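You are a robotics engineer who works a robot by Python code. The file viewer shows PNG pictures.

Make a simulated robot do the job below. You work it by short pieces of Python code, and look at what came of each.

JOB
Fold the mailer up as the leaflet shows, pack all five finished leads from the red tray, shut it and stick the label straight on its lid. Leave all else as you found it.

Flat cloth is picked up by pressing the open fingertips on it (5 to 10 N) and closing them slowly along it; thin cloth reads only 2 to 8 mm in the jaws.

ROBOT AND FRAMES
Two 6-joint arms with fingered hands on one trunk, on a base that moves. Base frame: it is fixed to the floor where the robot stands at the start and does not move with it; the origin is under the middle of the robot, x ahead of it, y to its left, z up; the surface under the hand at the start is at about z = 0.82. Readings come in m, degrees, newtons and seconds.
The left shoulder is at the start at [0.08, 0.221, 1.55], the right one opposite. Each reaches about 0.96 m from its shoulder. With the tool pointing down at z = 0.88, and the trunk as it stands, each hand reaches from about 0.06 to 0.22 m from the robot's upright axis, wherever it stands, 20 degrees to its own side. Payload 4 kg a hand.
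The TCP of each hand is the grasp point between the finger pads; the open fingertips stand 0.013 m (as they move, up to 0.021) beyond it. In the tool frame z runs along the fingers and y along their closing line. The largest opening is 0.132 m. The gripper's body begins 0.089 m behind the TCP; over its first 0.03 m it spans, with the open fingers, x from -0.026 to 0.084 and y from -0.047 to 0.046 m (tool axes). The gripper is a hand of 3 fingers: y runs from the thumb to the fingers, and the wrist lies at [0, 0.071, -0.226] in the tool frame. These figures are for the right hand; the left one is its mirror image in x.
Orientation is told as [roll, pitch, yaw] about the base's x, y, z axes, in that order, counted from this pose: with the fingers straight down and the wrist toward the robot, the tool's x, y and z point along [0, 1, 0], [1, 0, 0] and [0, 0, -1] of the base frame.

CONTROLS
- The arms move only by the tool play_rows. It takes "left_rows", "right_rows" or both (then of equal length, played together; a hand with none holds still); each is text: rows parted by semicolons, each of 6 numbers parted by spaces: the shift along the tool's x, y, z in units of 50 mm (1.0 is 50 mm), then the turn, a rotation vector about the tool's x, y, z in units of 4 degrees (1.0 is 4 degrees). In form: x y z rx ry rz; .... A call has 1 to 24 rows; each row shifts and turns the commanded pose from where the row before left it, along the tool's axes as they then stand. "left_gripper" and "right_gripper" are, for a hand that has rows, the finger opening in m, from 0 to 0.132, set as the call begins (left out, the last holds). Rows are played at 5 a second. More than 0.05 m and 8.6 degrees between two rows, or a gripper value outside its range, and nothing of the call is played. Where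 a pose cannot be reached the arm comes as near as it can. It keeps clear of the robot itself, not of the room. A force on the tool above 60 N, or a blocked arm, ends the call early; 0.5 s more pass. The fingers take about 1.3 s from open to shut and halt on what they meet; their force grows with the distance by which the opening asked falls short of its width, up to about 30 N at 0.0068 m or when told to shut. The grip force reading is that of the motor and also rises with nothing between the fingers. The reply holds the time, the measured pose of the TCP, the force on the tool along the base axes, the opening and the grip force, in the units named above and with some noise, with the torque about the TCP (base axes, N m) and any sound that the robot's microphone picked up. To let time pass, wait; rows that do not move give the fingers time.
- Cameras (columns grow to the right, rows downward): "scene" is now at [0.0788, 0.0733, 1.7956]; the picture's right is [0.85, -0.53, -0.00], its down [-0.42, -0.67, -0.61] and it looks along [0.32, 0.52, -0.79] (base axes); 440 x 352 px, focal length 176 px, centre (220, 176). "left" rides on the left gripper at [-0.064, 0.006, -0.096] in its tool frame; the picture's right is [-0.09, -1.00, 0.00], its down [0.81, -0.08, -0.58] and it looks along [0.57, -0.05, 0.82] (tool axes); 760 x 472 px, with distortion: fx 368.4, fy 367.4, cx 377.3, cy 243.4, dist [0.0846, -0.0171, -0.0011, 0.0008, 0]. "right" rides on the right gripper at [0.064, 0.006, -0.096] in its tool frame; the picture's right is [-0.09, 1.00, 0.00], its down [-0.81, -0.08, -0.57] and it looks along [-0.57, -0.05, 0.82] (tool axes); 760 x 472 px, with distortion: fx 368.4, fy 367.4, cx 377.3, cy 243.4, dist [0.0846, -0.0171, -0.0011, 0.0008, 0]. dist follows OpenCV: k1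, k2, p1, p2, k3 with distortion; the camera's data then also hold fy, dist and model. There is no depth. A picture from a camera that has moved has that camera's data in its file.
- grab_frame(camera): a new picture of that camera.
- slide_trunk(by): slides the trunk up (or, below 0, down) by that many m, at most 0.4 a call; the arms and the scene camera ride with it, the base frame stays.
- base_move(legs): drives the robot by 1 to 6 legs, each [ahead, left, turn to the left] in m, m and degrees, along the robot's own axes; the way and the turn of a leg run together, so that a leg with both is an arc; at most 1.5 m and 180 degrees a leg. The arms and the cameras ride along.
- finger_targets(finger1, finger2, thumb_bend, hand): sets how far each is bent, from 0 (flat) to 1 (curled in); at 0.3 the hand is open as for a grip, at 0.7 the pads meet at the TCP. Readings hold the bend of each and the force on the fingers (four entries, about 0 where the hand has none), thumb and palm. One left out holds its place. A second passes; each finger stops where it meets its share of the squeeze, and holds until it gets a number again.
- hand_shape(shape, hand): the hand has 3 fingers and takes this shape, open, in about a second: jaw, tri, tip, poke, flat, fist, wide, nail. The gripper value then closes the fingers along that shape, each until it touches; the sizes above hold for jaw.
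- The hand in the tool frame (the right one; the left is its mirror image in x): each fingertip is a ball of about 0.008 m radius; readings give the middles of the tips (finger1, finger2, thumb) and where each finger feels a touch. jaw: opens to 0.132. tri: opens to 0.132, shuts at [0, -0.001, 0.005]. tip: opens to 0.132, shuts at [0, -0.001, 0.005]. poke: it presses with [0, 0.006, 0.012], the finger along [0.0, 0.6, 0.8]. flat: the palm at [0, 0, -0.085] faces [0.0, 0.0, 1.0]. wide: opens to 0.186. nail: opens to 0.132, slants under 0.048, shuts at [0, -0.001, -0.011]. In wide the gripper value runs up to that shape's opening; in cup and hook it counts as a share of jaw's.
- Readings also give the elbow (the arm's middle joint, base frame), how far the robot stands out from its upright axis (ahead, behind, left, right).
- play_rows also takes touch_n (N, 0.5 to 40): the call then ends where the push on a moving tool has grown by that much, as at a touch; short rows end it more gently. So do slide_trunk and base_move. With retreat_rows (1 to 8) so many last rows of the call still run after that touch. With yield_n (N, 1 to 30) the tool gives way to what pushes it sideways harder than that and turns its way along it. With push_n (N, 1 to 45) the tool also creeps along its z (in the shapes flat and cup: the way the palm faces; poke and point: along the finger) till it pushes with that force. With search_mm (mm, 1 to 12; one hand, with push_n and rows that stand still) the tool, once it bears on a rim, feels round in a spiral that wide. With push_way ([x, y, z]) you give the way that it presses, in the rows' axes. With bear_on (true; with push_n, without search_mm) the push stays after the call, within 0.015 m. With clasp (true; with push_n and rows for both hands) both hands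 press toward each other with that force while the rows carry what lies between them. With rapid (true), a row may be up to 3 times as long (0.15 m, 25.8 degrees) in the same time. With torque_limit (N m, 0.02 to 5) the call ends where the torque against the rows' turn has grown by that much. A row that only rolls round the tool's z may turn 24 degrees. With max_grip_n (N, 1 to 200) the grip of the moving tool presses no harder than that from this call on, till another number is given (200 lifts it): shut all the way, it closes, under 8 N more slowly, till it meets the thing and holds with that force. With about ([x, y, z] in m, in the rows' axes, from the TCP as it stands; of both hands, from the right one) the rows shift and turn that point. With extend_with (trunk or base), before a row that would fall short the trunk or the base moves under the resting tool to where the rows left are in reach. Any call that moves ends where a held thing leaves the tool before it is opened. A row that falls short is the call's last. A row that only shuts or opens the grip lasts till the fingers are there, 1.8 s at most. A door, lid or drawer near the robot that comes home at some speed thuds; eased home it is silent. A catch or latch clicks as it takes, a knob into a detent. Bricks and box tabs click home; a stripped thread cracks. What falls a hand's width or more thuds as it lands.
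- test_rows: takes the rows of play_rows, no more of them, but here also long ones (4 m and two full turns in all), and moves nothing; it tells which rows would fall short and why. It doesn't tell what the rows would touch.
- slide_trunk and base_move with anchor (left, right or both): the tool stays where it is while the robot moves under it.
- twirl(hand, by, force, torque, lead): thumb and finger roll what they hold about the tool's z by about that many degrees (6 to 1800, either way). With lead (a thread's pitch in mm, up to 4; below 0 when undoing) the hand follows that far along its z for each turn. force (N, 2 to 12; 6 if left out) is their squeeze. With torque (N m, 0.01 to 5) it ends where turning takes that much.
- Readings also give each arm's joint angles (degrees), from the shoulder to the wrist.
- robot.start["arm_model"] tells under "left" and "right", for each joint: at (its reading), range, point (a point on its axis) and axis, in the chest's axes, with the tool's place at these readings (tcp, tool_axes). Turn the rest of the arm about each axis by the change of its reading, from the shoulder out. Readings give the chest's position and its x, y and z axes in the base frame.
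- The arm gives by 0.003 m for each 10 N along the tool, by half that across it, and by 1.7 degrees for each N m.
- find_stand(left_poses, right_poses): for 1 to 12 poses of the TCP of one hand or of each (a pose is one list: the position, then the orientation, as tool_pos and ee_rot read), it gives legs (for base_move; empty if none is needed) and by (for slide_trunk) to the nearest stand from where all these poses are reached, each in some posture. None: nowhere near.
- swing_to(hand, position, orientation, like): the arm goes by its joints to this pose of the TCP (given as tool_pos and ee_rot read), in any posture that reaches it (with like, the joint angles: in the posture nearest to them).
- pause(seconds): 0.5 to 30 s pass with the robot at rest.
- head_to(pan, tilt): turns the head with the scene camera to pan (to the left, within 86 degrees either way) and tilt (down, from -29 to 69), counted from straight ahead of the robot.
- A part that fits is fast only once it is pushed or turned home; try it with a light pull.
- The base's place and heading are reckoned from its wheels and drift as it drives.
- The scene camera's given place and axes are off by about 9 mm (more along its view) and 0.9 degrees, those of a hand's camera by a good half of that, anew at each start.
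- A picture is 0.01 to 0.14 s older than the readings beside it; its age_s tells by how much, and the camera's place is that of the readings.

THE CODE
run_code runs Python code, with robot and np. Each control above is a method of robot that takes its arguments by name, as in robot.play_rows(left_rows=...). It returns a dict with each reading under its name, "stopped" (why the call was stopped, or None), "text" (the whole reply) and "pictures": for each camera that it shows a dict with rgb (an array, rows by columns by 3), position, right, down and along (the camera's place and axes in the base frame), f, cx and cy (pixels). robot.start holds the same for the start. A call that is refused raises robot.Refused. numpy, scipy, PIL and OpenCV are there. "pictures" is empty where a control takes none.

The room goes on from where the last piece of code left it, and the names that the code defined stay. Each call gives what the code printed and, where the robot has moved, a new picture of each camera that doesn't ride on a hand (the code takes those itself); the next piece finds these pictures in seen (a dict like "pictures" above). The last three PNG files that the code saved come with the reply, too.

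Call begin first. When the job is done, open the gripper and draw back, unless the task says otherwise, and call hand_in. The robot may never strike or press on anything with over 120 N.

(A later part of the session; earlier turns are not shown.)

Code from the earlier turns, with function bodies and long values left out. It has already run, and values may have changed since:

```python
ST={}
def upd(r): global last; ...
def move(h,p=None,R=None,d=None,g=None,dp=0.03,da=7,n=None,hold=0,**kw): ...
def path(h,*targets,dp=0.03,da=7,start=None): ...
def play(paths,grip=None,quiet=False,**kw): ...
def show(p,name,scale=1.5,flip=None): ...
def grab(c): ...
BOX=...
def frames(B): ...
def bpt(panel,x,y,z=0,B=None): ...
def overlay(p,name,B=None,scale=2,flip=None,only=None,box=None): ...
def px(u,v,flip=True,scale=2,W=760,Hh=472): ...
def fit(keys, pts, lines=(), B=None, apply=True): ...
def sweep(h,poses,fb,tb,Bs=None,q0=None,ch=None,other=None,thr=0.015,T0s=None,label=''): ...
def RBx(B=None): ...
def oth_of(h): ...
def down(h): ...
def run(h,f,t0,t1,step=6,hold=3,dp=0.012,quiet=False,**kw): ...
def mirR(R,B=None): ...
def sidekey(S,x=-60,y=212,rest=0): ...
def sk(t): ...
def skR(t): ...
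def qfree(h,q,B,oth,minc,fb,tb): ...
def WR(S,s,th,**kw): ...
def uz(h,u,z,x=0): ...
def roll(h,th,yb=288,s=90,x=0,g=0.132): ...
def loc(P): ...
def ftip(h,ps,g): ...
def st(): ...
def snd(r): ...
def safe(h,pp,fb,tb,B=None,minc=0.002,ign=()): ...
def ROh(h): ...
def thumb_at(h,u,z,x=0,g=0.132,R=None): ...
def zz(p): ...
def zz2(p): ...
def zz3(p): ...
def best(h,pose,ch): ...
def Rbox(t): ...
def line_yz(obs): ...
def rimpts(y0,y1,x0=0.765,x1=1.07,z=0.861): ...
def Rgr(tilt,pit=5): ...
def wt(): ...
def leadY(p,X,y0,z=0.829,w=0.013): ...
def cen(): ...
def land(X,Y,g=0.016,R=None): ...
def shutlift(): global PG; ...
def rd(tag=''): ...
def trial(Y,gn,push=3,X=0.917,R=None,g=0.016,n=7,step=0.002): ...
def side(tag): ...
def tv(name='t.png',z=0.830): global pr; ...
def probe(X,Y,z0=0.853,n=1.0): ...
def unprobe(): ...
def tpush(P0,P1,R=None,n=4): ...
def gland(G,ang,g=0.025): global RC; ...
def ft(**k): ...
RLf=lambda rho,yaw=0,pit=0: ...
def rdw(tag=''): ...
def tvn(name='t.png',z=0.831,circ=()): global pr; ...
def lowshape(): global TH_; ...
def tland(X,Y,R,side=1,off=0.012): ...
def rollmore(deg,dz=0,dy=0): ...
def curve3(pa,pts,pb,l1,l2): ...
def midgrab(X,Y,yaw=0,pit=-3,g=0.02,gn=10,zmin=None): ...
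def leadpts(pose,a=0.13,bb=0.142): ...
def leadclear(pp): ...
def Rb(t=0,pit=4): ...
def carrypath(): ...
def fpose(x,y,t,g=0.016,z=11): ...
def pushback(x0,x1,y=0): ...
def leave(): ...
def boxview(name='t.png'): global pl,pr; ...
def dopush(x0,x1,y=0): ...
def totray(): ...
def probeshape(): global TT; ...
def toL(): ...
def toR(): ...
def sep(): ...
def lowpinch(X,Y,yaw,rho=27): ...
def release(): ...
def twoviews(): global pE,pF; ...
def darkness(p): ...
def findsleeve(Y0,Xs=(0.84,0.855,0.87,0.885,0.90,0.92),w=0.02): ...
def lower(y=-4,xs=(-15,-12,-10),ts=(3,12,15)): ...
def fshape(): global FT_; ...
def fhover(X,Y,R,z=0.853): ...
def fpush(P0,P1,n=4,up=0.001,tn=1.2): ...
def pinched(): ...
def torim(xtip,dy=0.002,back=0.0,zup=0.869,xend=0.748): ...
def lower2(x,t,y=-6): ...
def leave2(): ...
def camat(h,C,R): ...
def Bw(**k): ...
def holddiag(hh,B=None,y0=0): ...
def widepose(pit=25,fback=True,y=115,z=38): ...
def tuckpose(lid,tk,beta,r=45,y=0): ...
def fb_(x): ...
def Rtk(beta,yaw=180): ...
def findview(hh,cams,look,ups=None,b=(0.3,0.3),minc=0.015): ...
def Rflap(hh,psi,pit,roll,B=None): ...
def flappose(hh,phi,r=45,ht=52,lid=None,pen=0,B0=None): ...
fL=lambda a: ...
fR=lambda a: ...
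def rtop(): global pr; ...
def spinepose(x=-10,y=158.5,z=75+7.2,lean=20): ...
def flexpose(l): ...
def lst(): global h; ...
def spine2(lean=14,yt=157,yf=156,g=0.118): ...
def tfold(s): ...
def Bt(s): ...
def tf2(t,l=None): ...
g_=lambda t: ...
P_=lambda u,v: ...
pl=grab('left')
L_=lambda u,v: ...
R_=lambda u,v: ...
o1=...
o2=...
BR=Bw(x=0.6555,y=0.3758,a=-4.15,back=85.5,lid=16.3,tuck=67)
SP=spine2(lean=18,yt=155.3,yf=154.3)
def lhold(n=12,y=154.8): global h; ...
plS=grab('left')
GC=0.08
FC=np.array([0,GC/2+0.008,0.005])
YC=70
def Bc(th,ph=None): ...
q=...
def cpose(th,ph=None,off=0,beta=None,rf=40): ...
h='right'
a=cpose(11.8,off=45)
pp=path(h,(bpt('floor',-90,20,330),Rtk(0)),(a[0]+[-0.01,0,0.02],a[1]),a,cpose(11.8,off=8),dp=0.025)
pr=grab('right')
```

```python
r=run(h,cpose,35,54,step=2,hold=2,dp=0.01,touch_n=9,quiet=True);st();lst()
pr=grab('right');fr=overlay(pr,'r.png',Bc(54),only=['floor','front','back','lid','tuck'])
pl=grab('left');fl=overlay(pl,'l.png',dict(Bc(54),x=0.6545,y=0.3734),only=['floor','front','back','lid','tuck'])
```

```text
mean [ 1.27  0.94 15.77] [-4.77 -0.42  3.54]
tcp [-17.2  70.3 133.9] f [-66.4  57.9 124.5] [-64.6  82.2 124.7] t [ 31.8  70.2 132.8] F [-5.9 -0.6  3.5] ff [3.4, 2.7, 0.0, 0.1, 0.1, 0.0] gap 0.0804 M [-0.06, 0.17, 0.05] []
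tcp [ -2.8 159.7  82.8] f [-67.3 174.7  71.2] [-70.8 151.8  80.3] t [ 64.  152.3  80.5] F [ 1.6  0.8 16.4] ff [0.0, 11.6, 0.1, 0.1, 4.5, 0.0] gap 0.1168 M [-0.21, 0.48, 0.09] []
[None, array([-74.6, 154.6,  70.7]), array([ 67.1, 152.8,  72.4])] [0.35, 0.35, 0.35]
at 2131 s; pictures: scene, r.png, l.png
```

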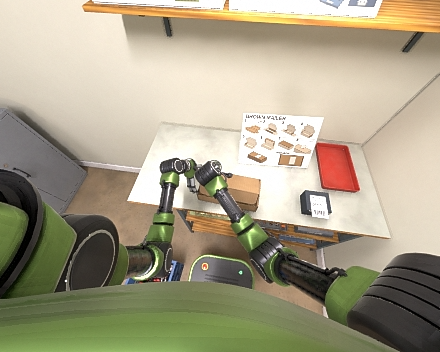

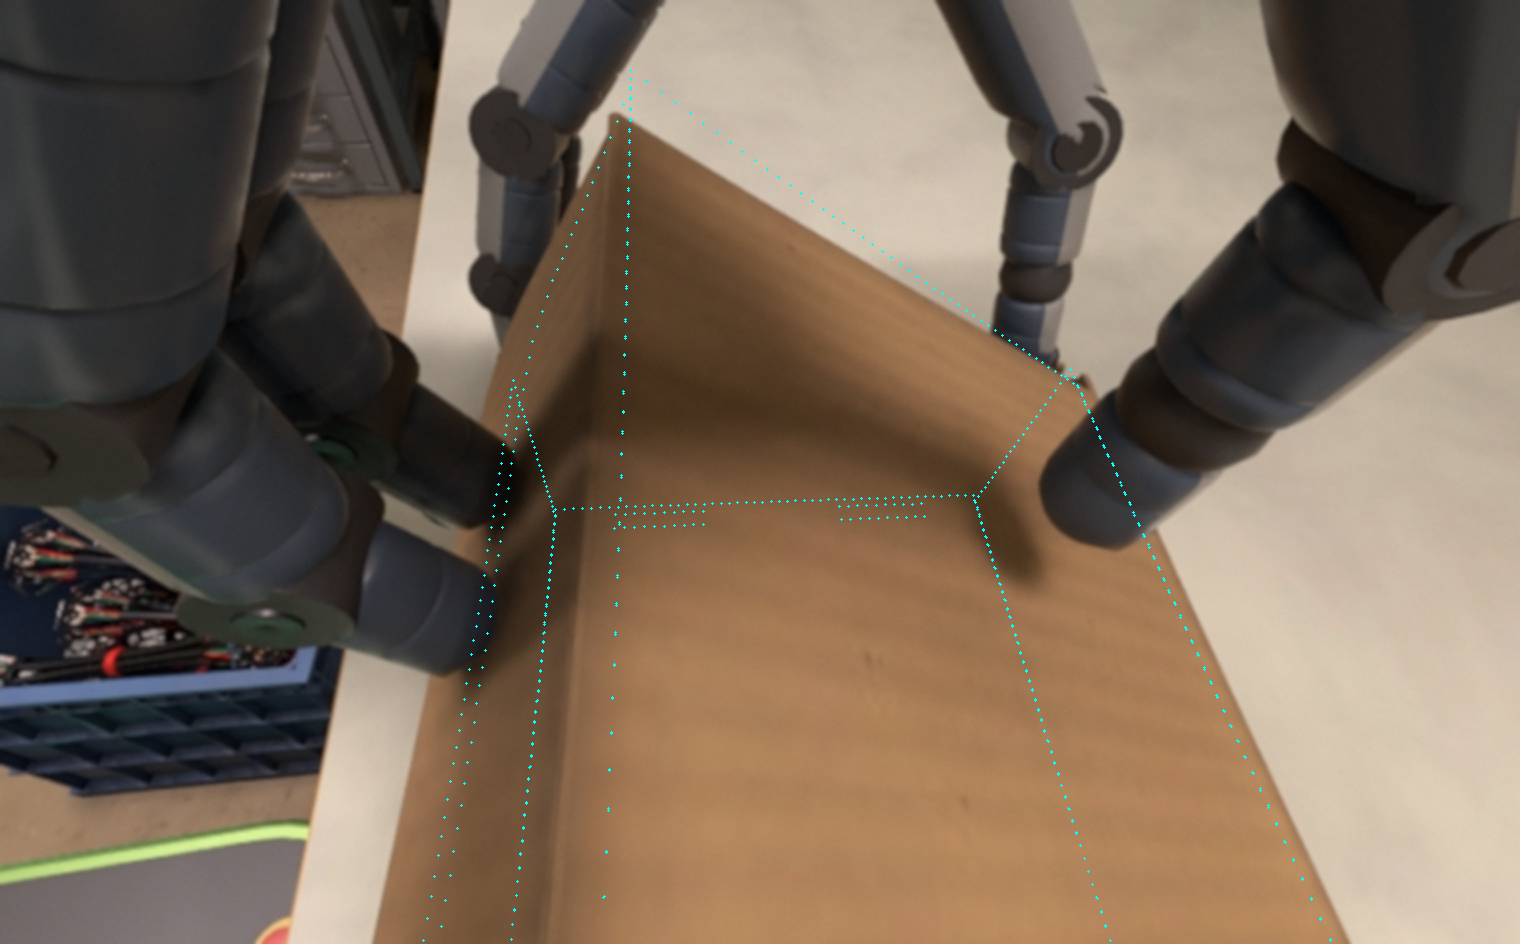

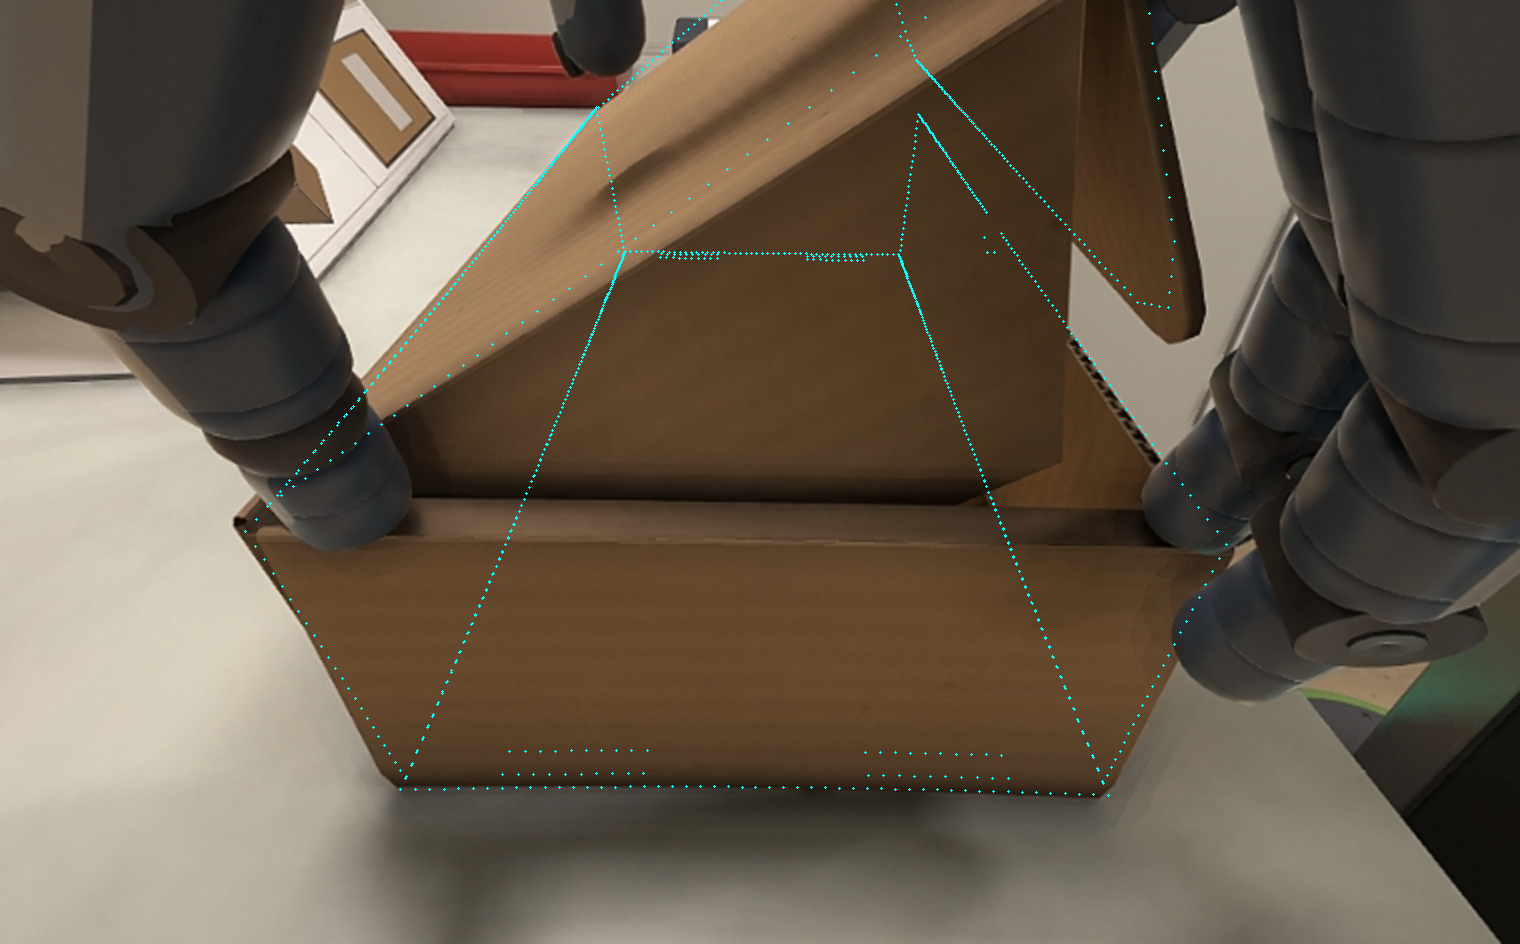

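```python
L_=lambda u,v: px(u,v,flip=fl);R_=lambda u,v: px(u,v,flip=fr)
BL=dict(Bc(56),x=0.6552,y=0.3734,back=84.5)
oL=fit(['lid','tuck'],[(pl,'tuck',365,122,L_(1178,341)),(pl,'dL',269,210,L_(1062,461))],[(pl,'lid',(150,147),(298,147),L_(900,104)),(pl,'tuck',(365,-100),(365,100),L_(1078,240)),(pl,'tuck',(300,141.5),(345,141.5),L_(1160,100))],B=BL,apply=False)
BL.update(oL);print([loc(bpt('tuck',365,y,-1.5,BL),) for y in (120,)], (frames(BL)['floor'][:3,:3].T@(bpt('tuck',365,120,-1.5,BL)-frames(BL)['floor'][:3,3])*1000).round(1))
overlay(pl,'l.png',BL,only=['floor','front','back','lid','tuck','dL'])
oR=fit(['lid','tuck','x'],[(pr,'lid',298.5,147,R_(616,116))],[(pr,'tuck',(365,-100),(365,100),R_(378,940)),(pr,'lid',(298.5,-100),(298.5,100),R_(552,940)),(pr,'back',(149.5,-100),(149.5,100),R_(1340,940))],B=Bc(56),apply=False)
BRr=dict(Bc(56),**oR);print(loc(bpt('tuck',365,0,-1.5,BRr)))
T=frames(BRr)['tuck'];print(((wt()[:2].mean(0)-T[:3,3])@T[:3,:3]*1000).round(1))
overlay(pr,'r.png',BRr,only=['floor','front','back','lid','tuck'])
```

```text
{'lid': 64.0032, 'tuck': 92.0543} res [ 1.4  0.6  2.2  0.9 -7.6  0.8  3. ]
[array([-77.7, 117.6,  93.3])] [-77.5 120.   93.3]
{'lid': 62.4528, 'tuck': 91.8637, 'x': 0.6566} res [ 3.8 -0.2 -0.  -1.4  1. ]
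[-77.7   0.1  95.1]
[333.4  69.9  -5.8]
at 2131 s; pictures: l.png, r.png
```

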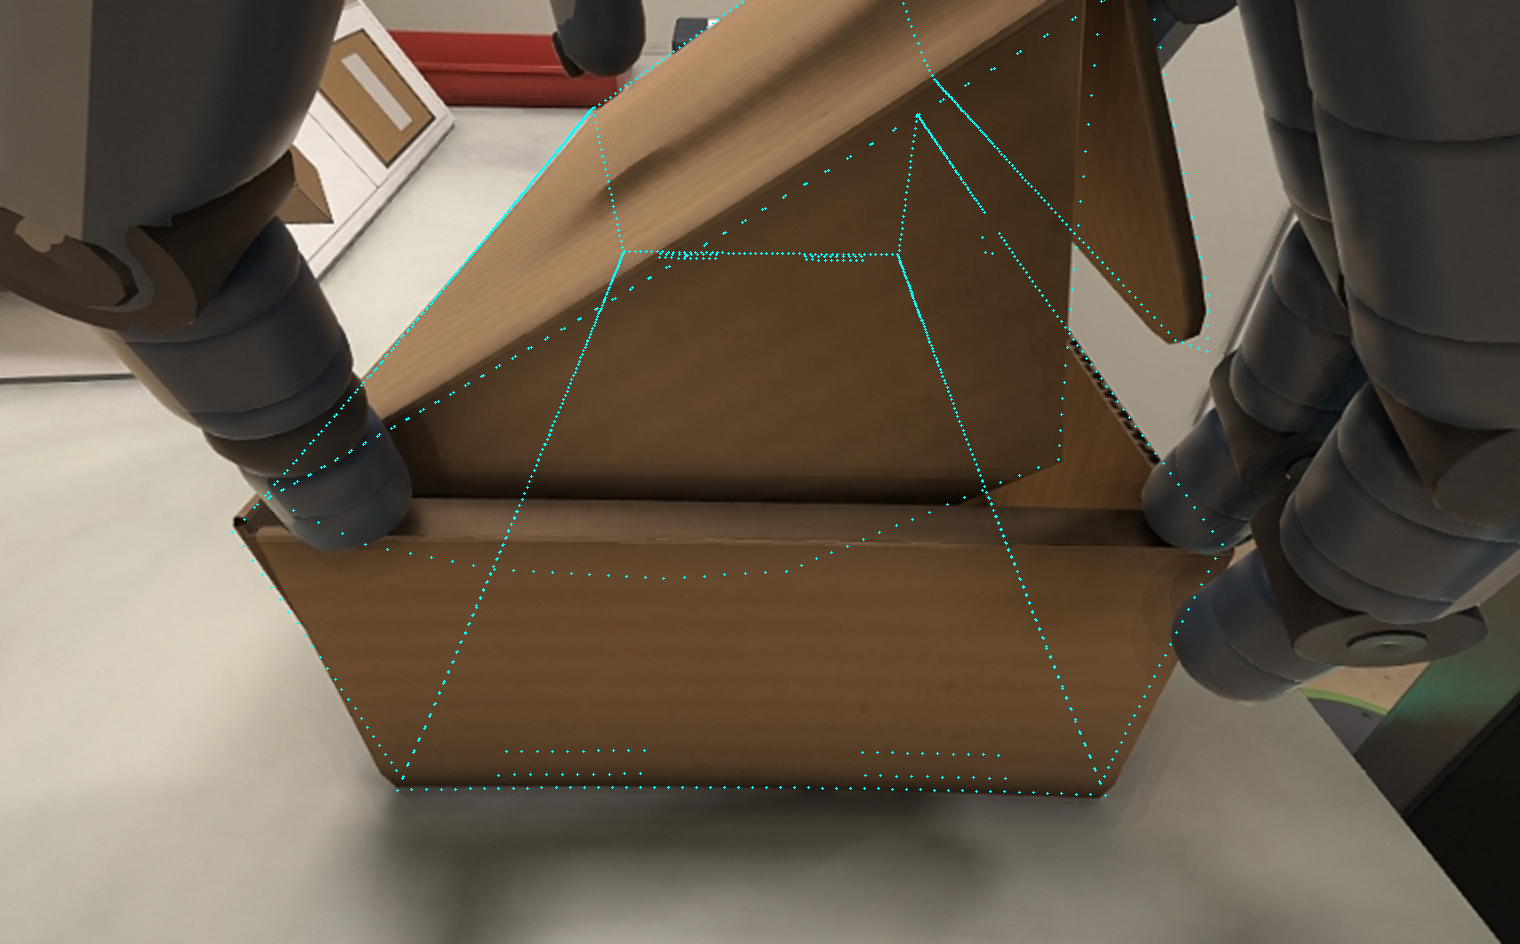

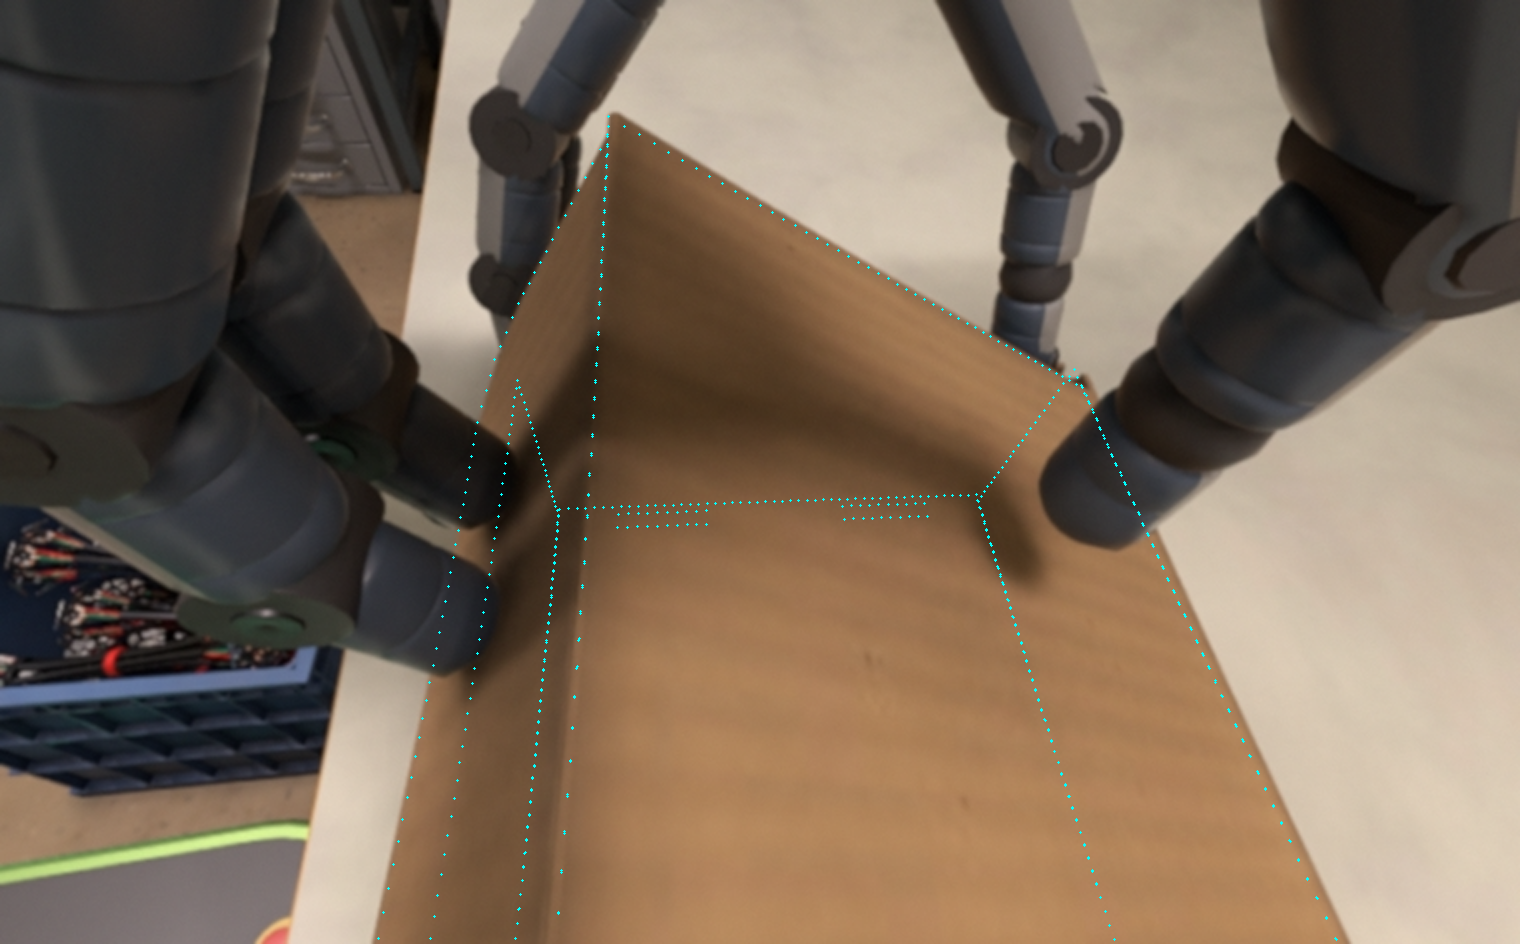

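```python
BOX.update(x=0.6566)
def cp2(th,ph,beta):
    R=Rtk(beta);return bpt('tuck',333.4,YC,-5.8,Bc(th,ph))-R@(FC+[0,0.0005,0]),R
print(loc(cp2(58,91.9,4.4)[0]),loc(ST[h][0]))
for th,ph,b in ((60,104,8),(62,104,10),(70,104,13),(72,103,13)):
    sweep(h,[cp2(th,ph,b)],0.46,0.46,Bc(th,ph),other=oth_of(h),thr=0.015,label='%g tip %s'%(th,loc(bpt('tuck',365,0,-1.5,Bc(th,ph)))))
pp=path(h,cp2(58.5,98,6),cp2(60,104,8),cp2(61,104,9),dp=0.003)
r=play({h:pp+[pp[-1]]*2},touch_n=6,quiet=True);st()
pr=grab('right');fr=overlay(pr,'r.png',Bc(61,102),only=['floor','front','back','lid','tuck'])
pl=grab('left');fl=overlay(pl,'l.png',dict(Bc(61,102),x=0.6552,y=0.3734),only=['floor','front','back','lid','tuck'])
```

```text
[-18.7  70.  133.2] [-18.3  70.2 133.9]
60 tip [-66.6   0.   83.8] right q [-45, 13, 88, -36, -69, -128] -> [-45, 13, 88, -36, -69, -128] margin 44 minq2 13 bad [] | f_tip/tuck -4@0, f_mid/tuck 14@0
62 tip [-66.9  -0.   78.6] right q [-46, 12, 88, -39, -68, -126] -> [-46, 12, 88, -39, -68, -126] margin 46 minq2 12 bad [] | f_tip/tuck -4@0, f_mid/tuck 14@0
70 tip [-66.2   0.   57.8] right q [-47, 10, 87, -43, -65, -121] -> [-47, 10, 87, -43, -65, -121] margin 50 minq2 10 bad [] | f_tip/tuck -4@0, t_tip/lid 10@0, f_tip/front 12@0, f_mid/tuck 13@0
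72 tip [-66.8  -0.   52.7] right q [-48, 10, 86, -44, -64, -121] -> [-48, 10, 86, -44, -64, -121] margin 51 minq2 10 bad [] | f_tip/tuck -4@0, f_tip/front 7@0, t_tip/lid 7@0, f_mid/tuck 13@0
tcp [-14.4  71.  126.6] f [-61.5  58.8 113.8] [-60.8  82.7 113.5] t [ 34.6  71.1 129.4] F [-5.7  0.4  3.6] ff [3.7, 3.5, 0.0, 0.1, 0.0, 0.0] gap 0.08 M [-0.06, 0.26, 0.02] []
at 2132 s; pictures: scene, r.png, l.png
```

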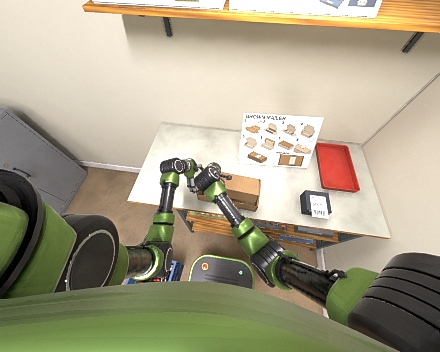

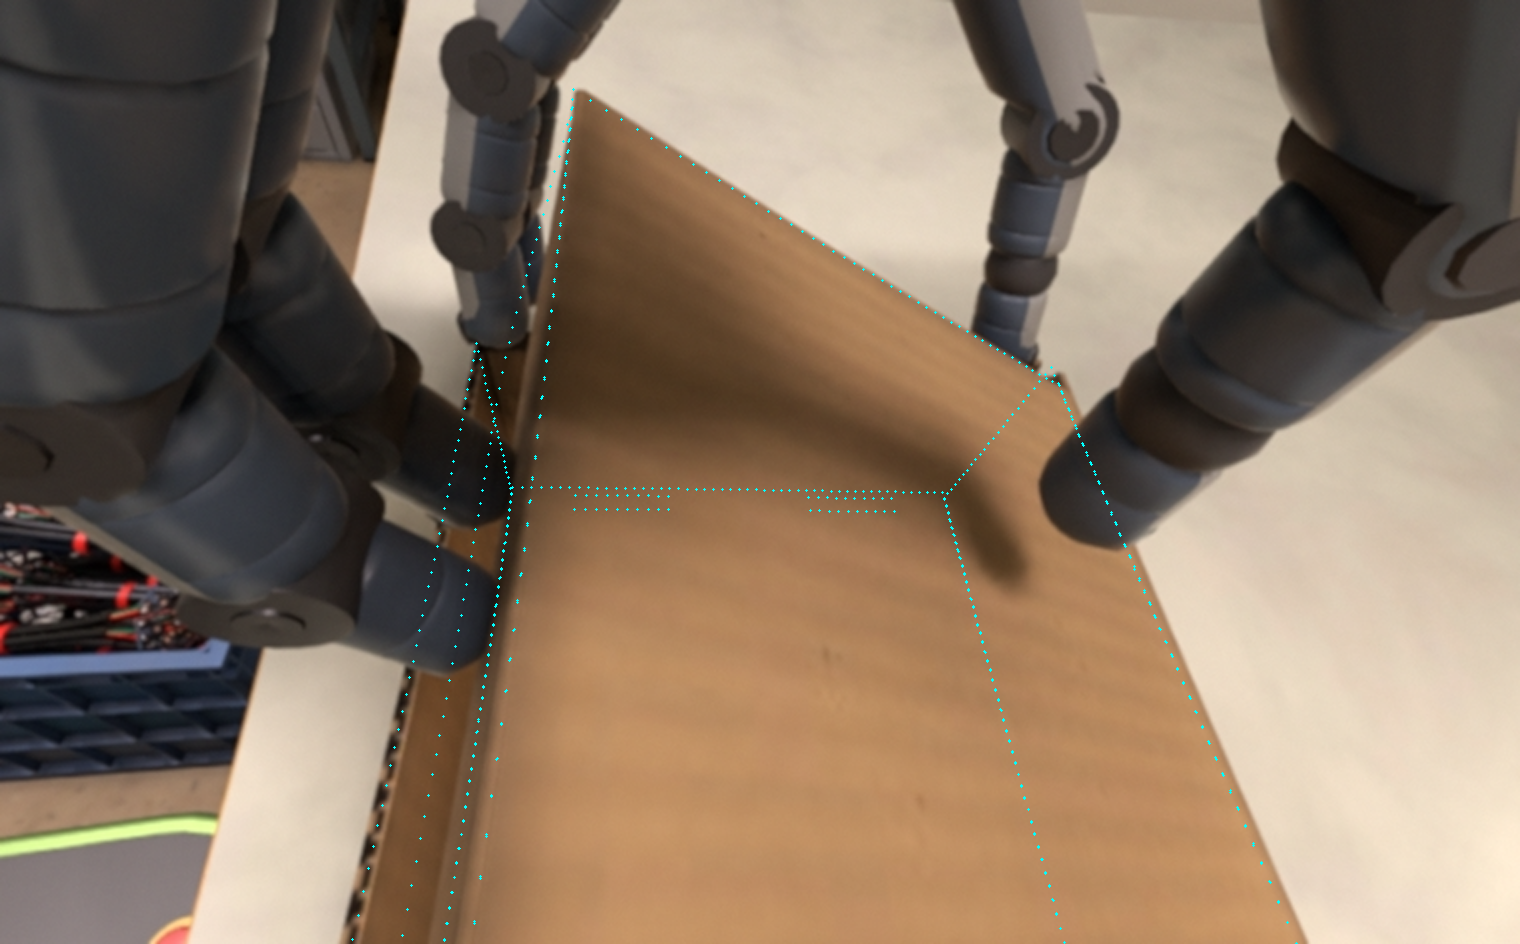

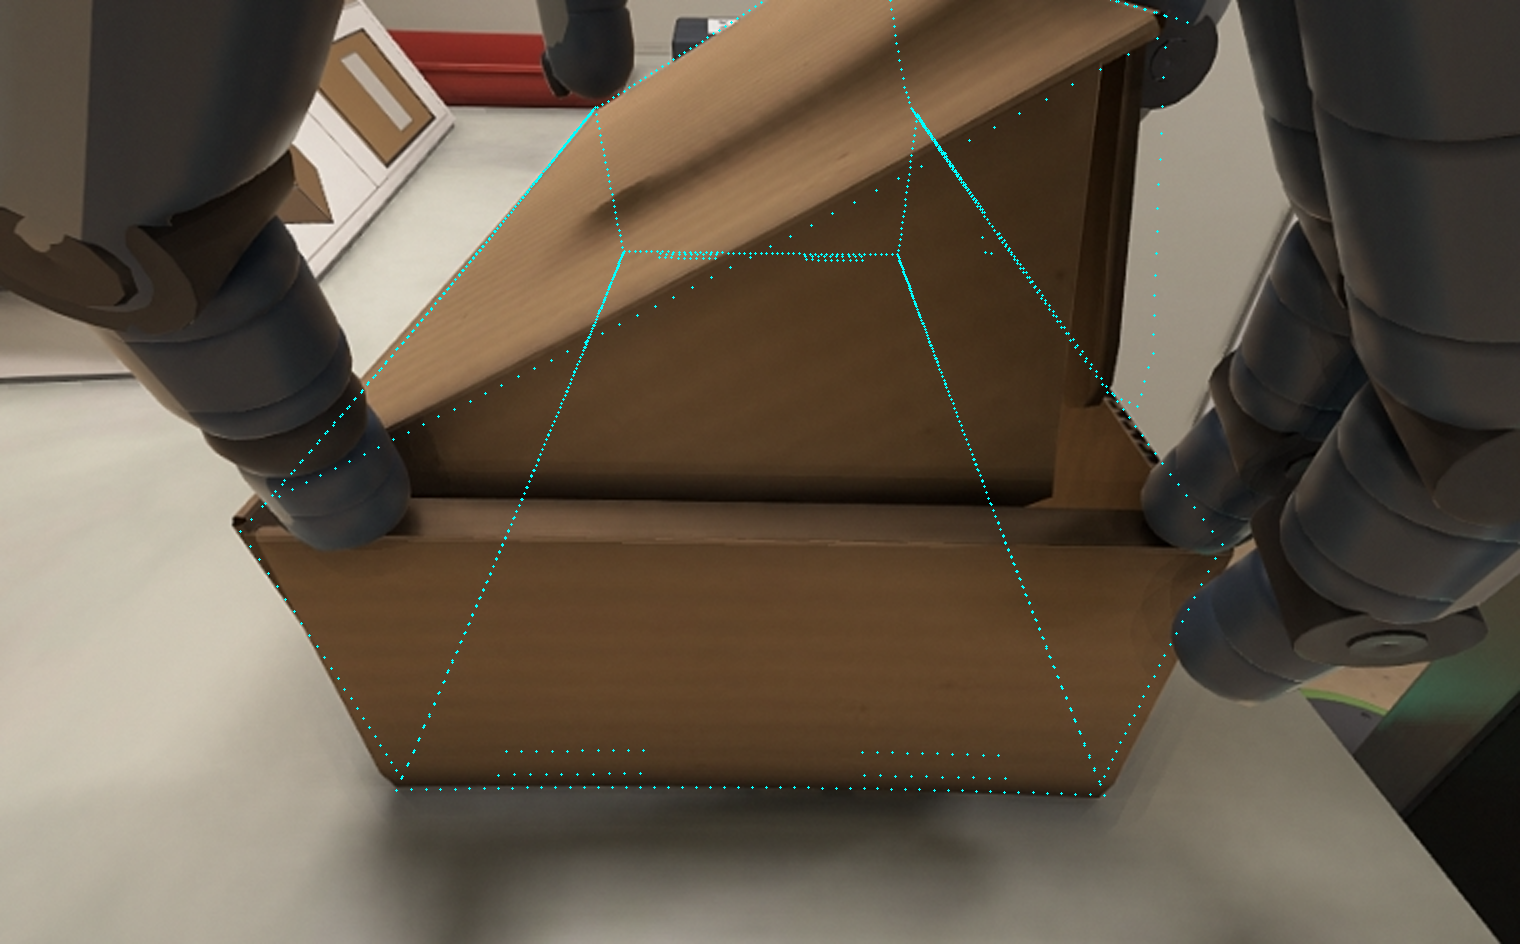

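```python
import inspect
h='right'
st();lst()
pr=grab('right');pl=grab('left');ps=grab('scene')
overlay(pr,'a.png',Bc(61,106),only=['lid','tuck','front'],scale=1.5)
show(pl,'b.png');show(ps,'c.png',2)
```

```text
tcp [-14.4  71.  126.6] f [-61.5  58.8 113.8] [-60.8  82.7 113.5] t [ 34.6  71.1 129.4] F [-5.7  0.4  3.6] ff [3.7, 3.5, 0.0, 0.1, 0.0, 0.0] gap 0.08 M [-0.06, 0.26, 0.02] []
tcp [ -4.  159.8  82.8] f [-68.4 174.7  71.2] [-71.  152.5  80.6] t [ 62.8 152.3  80.5] F [ 0.8  0.8 16.2] ff [0.0, 11.6, 0.0, 0.1, 4.2, 0.0] gap 0.1168 M [-0.18, 0.52, 0.1] []
[None, array([-75.5, 155.1,  70.8]), array([ 65.8, 152.6,  72.5])] [0.35, 0.35, 0.35]
at 2132 s; pictures: a.png, b.png, c.png
```

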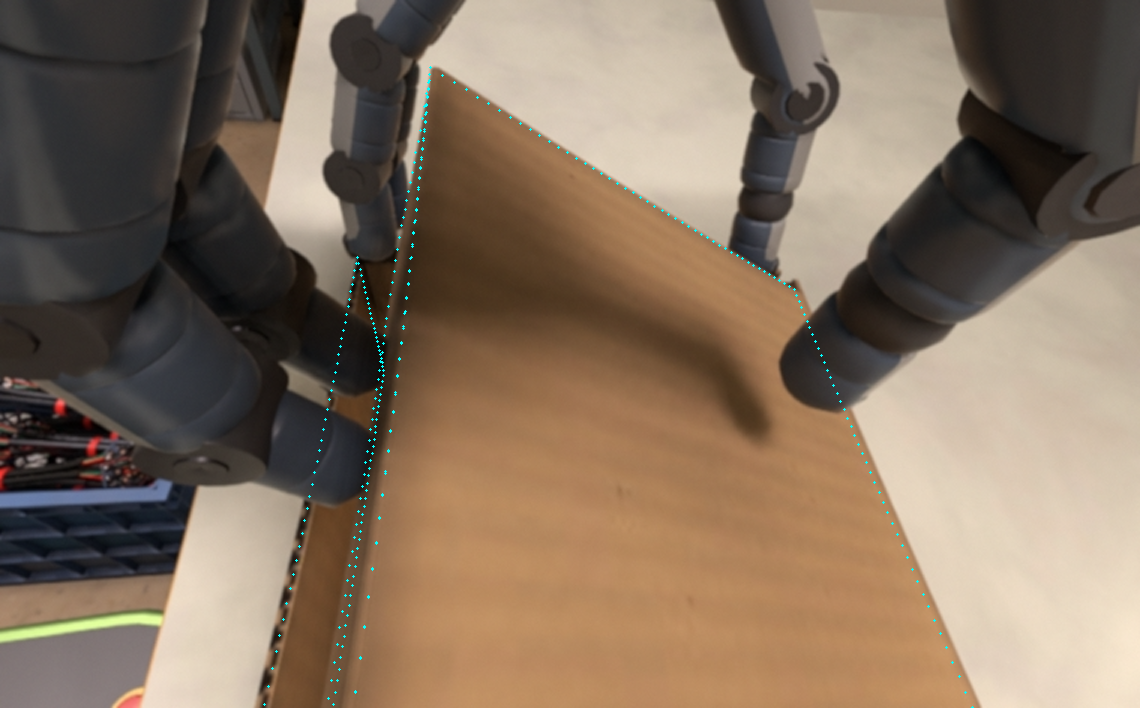

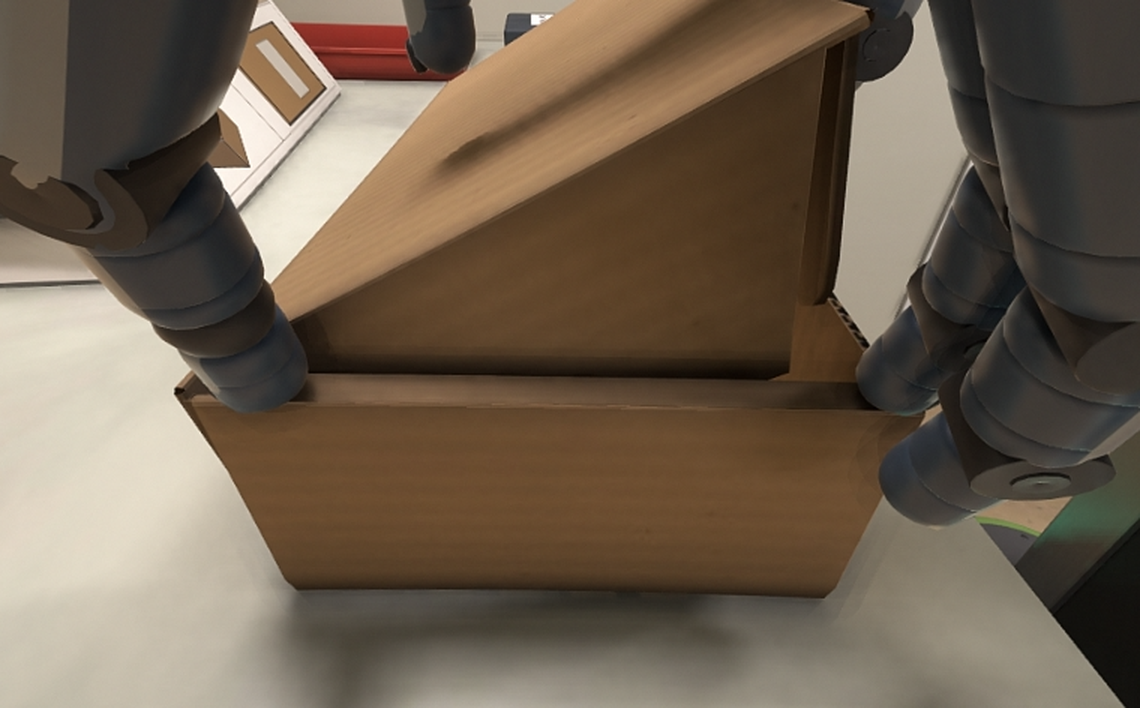

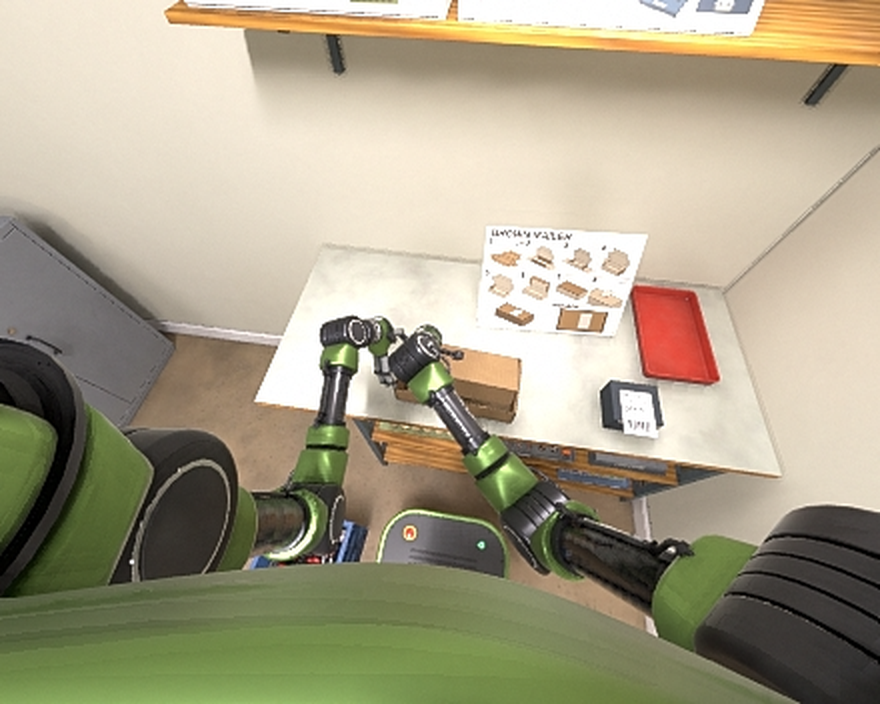

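```python
h='right'
r=play({h:path(h,cp2(65,103,11),cp2(68,102,13),dp=0.003)},touch_n=6,quiet=True);print(r['stopped']);st();lst()
pl=grab('left');show(pl,'b.png')
pr=grab('right');overlay(pr,'a.png',Bc(68,104),only=['lid','tuck','front'],scale=1.5)
```

```text
None
tcp [-21.4  71.7 110.2] f [-65.6  59.4  95.7] [-66.8  83.6  93.9] t [ 27.3  71.5 116.4] F [-4.9  1.   2.7] ff [3.1, 2.2, 0.1, 0.0, 0.1, 0.1] gap 0.0787 M [-0.02, 0.17, 0.01] []
tcp [ -3.8 159.8  82.8] f [-68.2 174.8  71.2] [-71.1 152.5  80.2] t [ 63.  152.4  80.5] F [ 1.   0.9 15.2] ff [0.0, 11.4, 0.1, 0.0, 4.9, 0.1] gap 0.1168 M [-0.19, 0.43, 0.08] []
[None, array([-75.5, 155.1,  72.3]), array([ 67.1, 152.3,  71.6])] [0.35, 0.34, 0.35]
at 2134 s; pictures: scene, b.png, a.png
```

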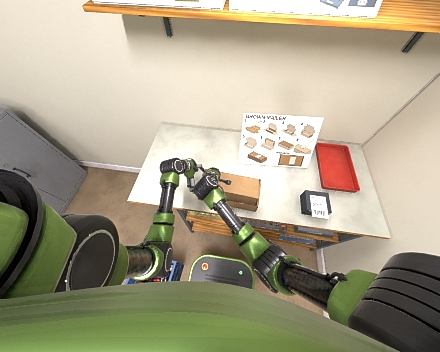

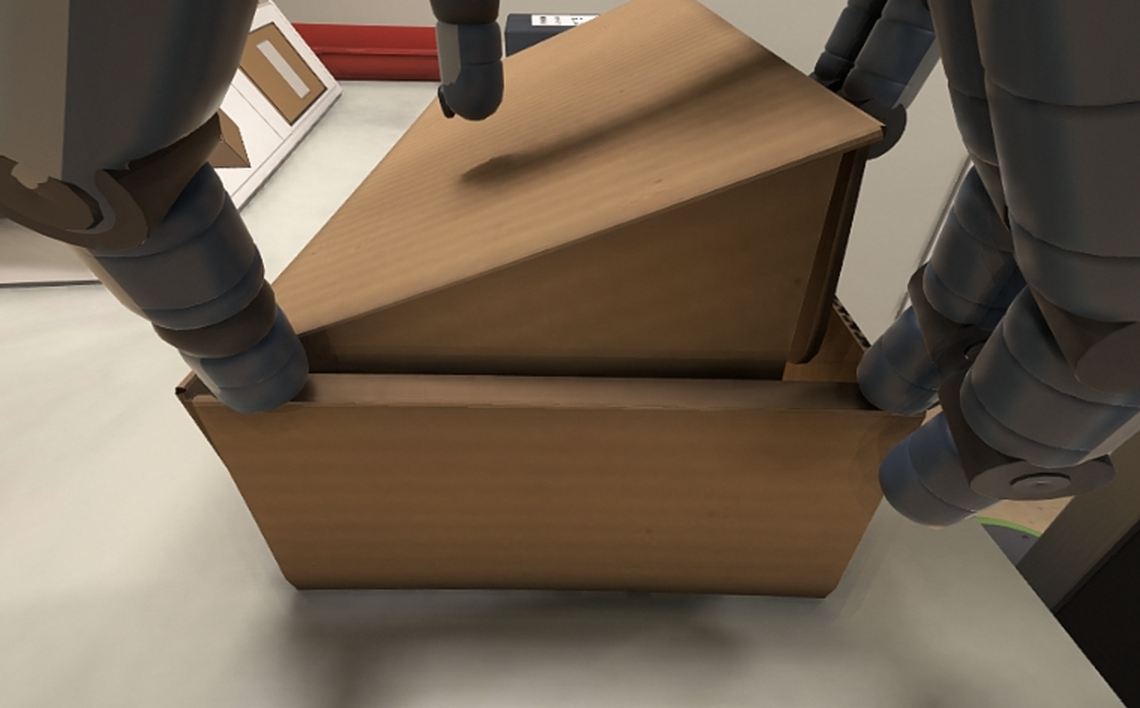

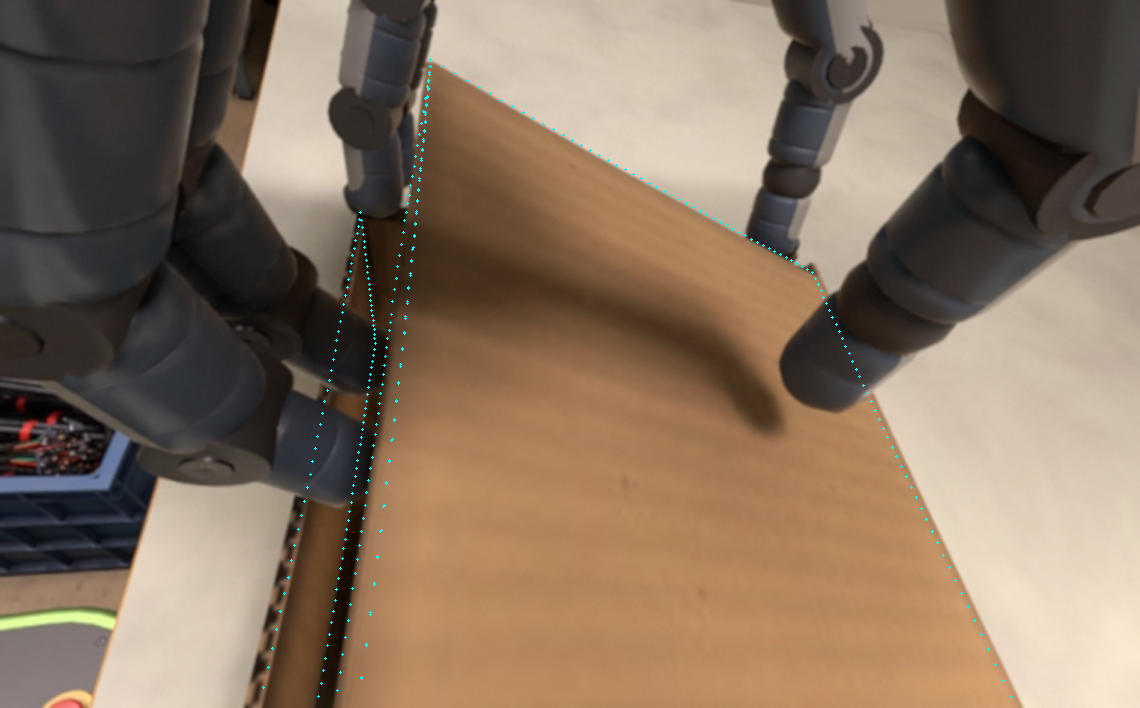

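```python
r=play({h:path(h,cp2(70,101,15),cp2(72,99,17),dp=0.003)},touch_n=5,quiet=True);print(r['stopped']);st();lst()
pl=grab('left');show(pl,'b.png')
pr=grab('right');overlay(pr,'a.png',Bc(72,101),only=['lid','tuck','front'],scale=1.5)
Fm=frames(Bc(72,101))
for t in wt(): print((np.linalg.inv(Fm['lid'])@np.r_[t,1])[:3]*1000)
```

```text
None
tcp [-25.3  68.5 105.8] f [-70.2  56.3  86.7] [-69.4  80.7  86.5] t [ 22.8  68.1 115.4] F [-3.6  2.2  2. ] ff [2.6, 1.3, 0.1, 0.1, 0.1, 0.0] gap 0.0792 M [0.04, 0.13, -0.04] []
tcp [ -3.7 159.8  82.8] f [-68.1 174.8  70.9] [-71.  152.5  80. ] t [ 63.1 152.3  80.7] F [-0.1  1.5 16.3] ff [0.0, 10.9, 0.0, 0.0, 5.5, 0.0] gap 0.1168 M [-0.16, 0.39, 0.11] []
[None, array([-74.5, 155.1,  71.9]), array([ 67.6, 152.2,  72.7])] [0.35, 0.34, 0.35]
[298.8234  56.2633  33.8765]
[297.9678  80.6877  33.8088]
[219.1628  68.1308 -22.1838]
at 2136 s; pictures: scene, b.png, a.png
```

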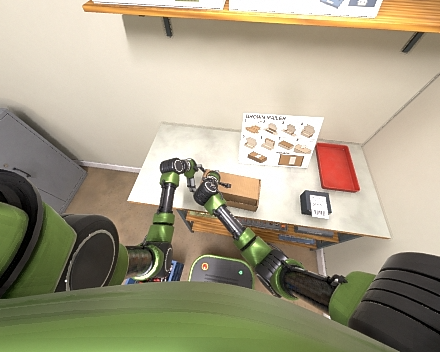

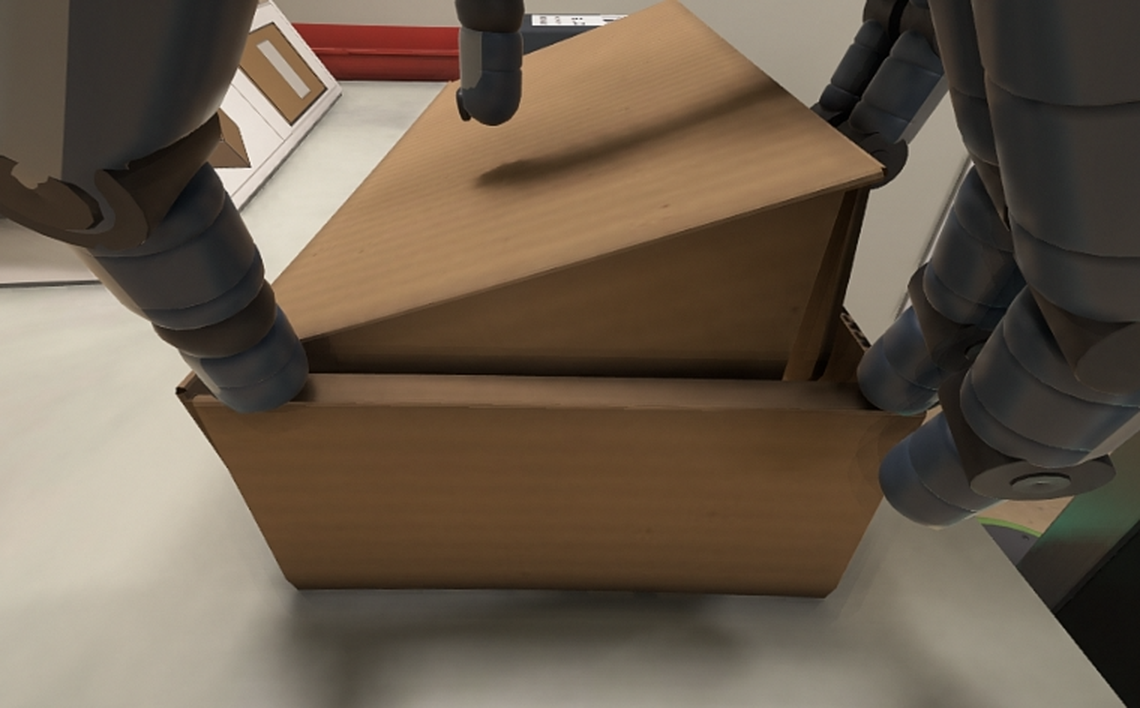

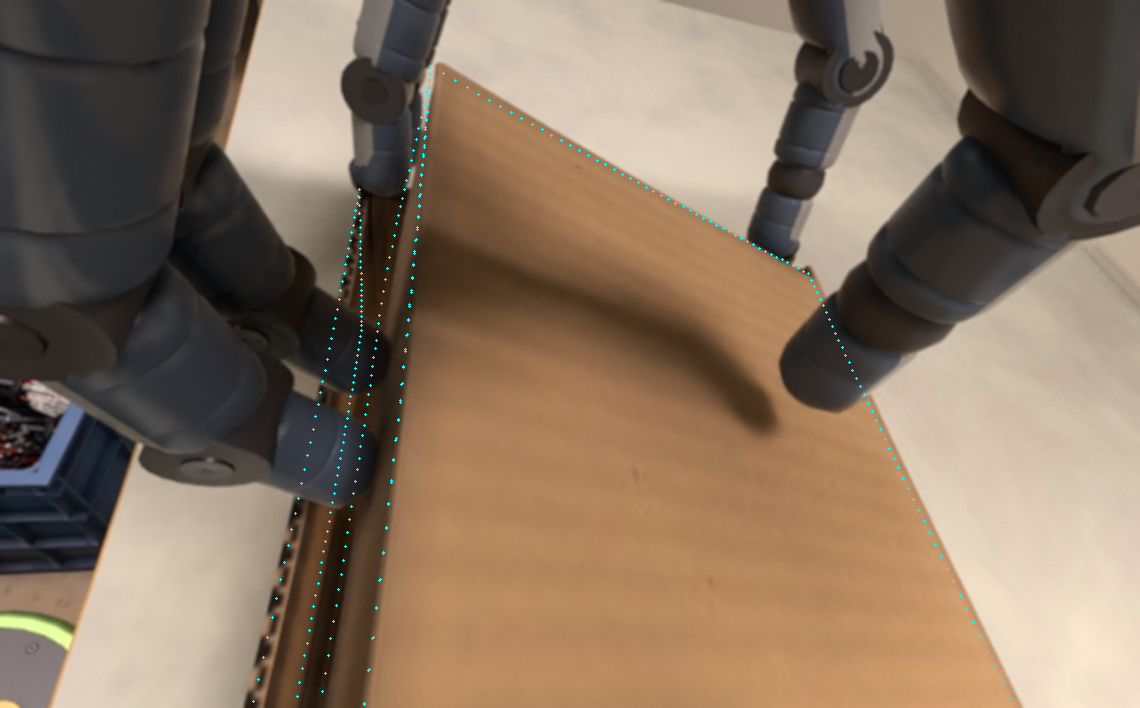

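```python
print(last['right_bend'],loc(cp2(72,99,17)[0]))
b=last['right_bend']
ft(thumb_bend=b[2]+0.10);st();print(last['right_bend'])
for t in wt(): print((np.linalg.inv(Fm['lid'])@np.r_[t,1])[:3]*1000)
pl=grab('left');show(pl,'b.png')
```

```text
[0.46, 0.46, 0.46] [-25.7  70.  104.2]
tcp [-25.3  68.5 105.7] f [-70.2  56.3  86.6] [-69.4  80.7  86.4] t [  6.1  68.  112. ] F [-3.5  2.   1.4] ff [2.6, 1.3, 0.1, 0.0, 0.0, 0.1] gap 0.0658 M [0.0, 0.14, -0.05] []
[0.46, 0.46, 0.56]
[298.7925  56.2633  33.9716]
[297.9369  80.6877  33.9039]
[234.0289  68.0193 -13.7785]
at 2137 s; pictures: scene, b.png
```

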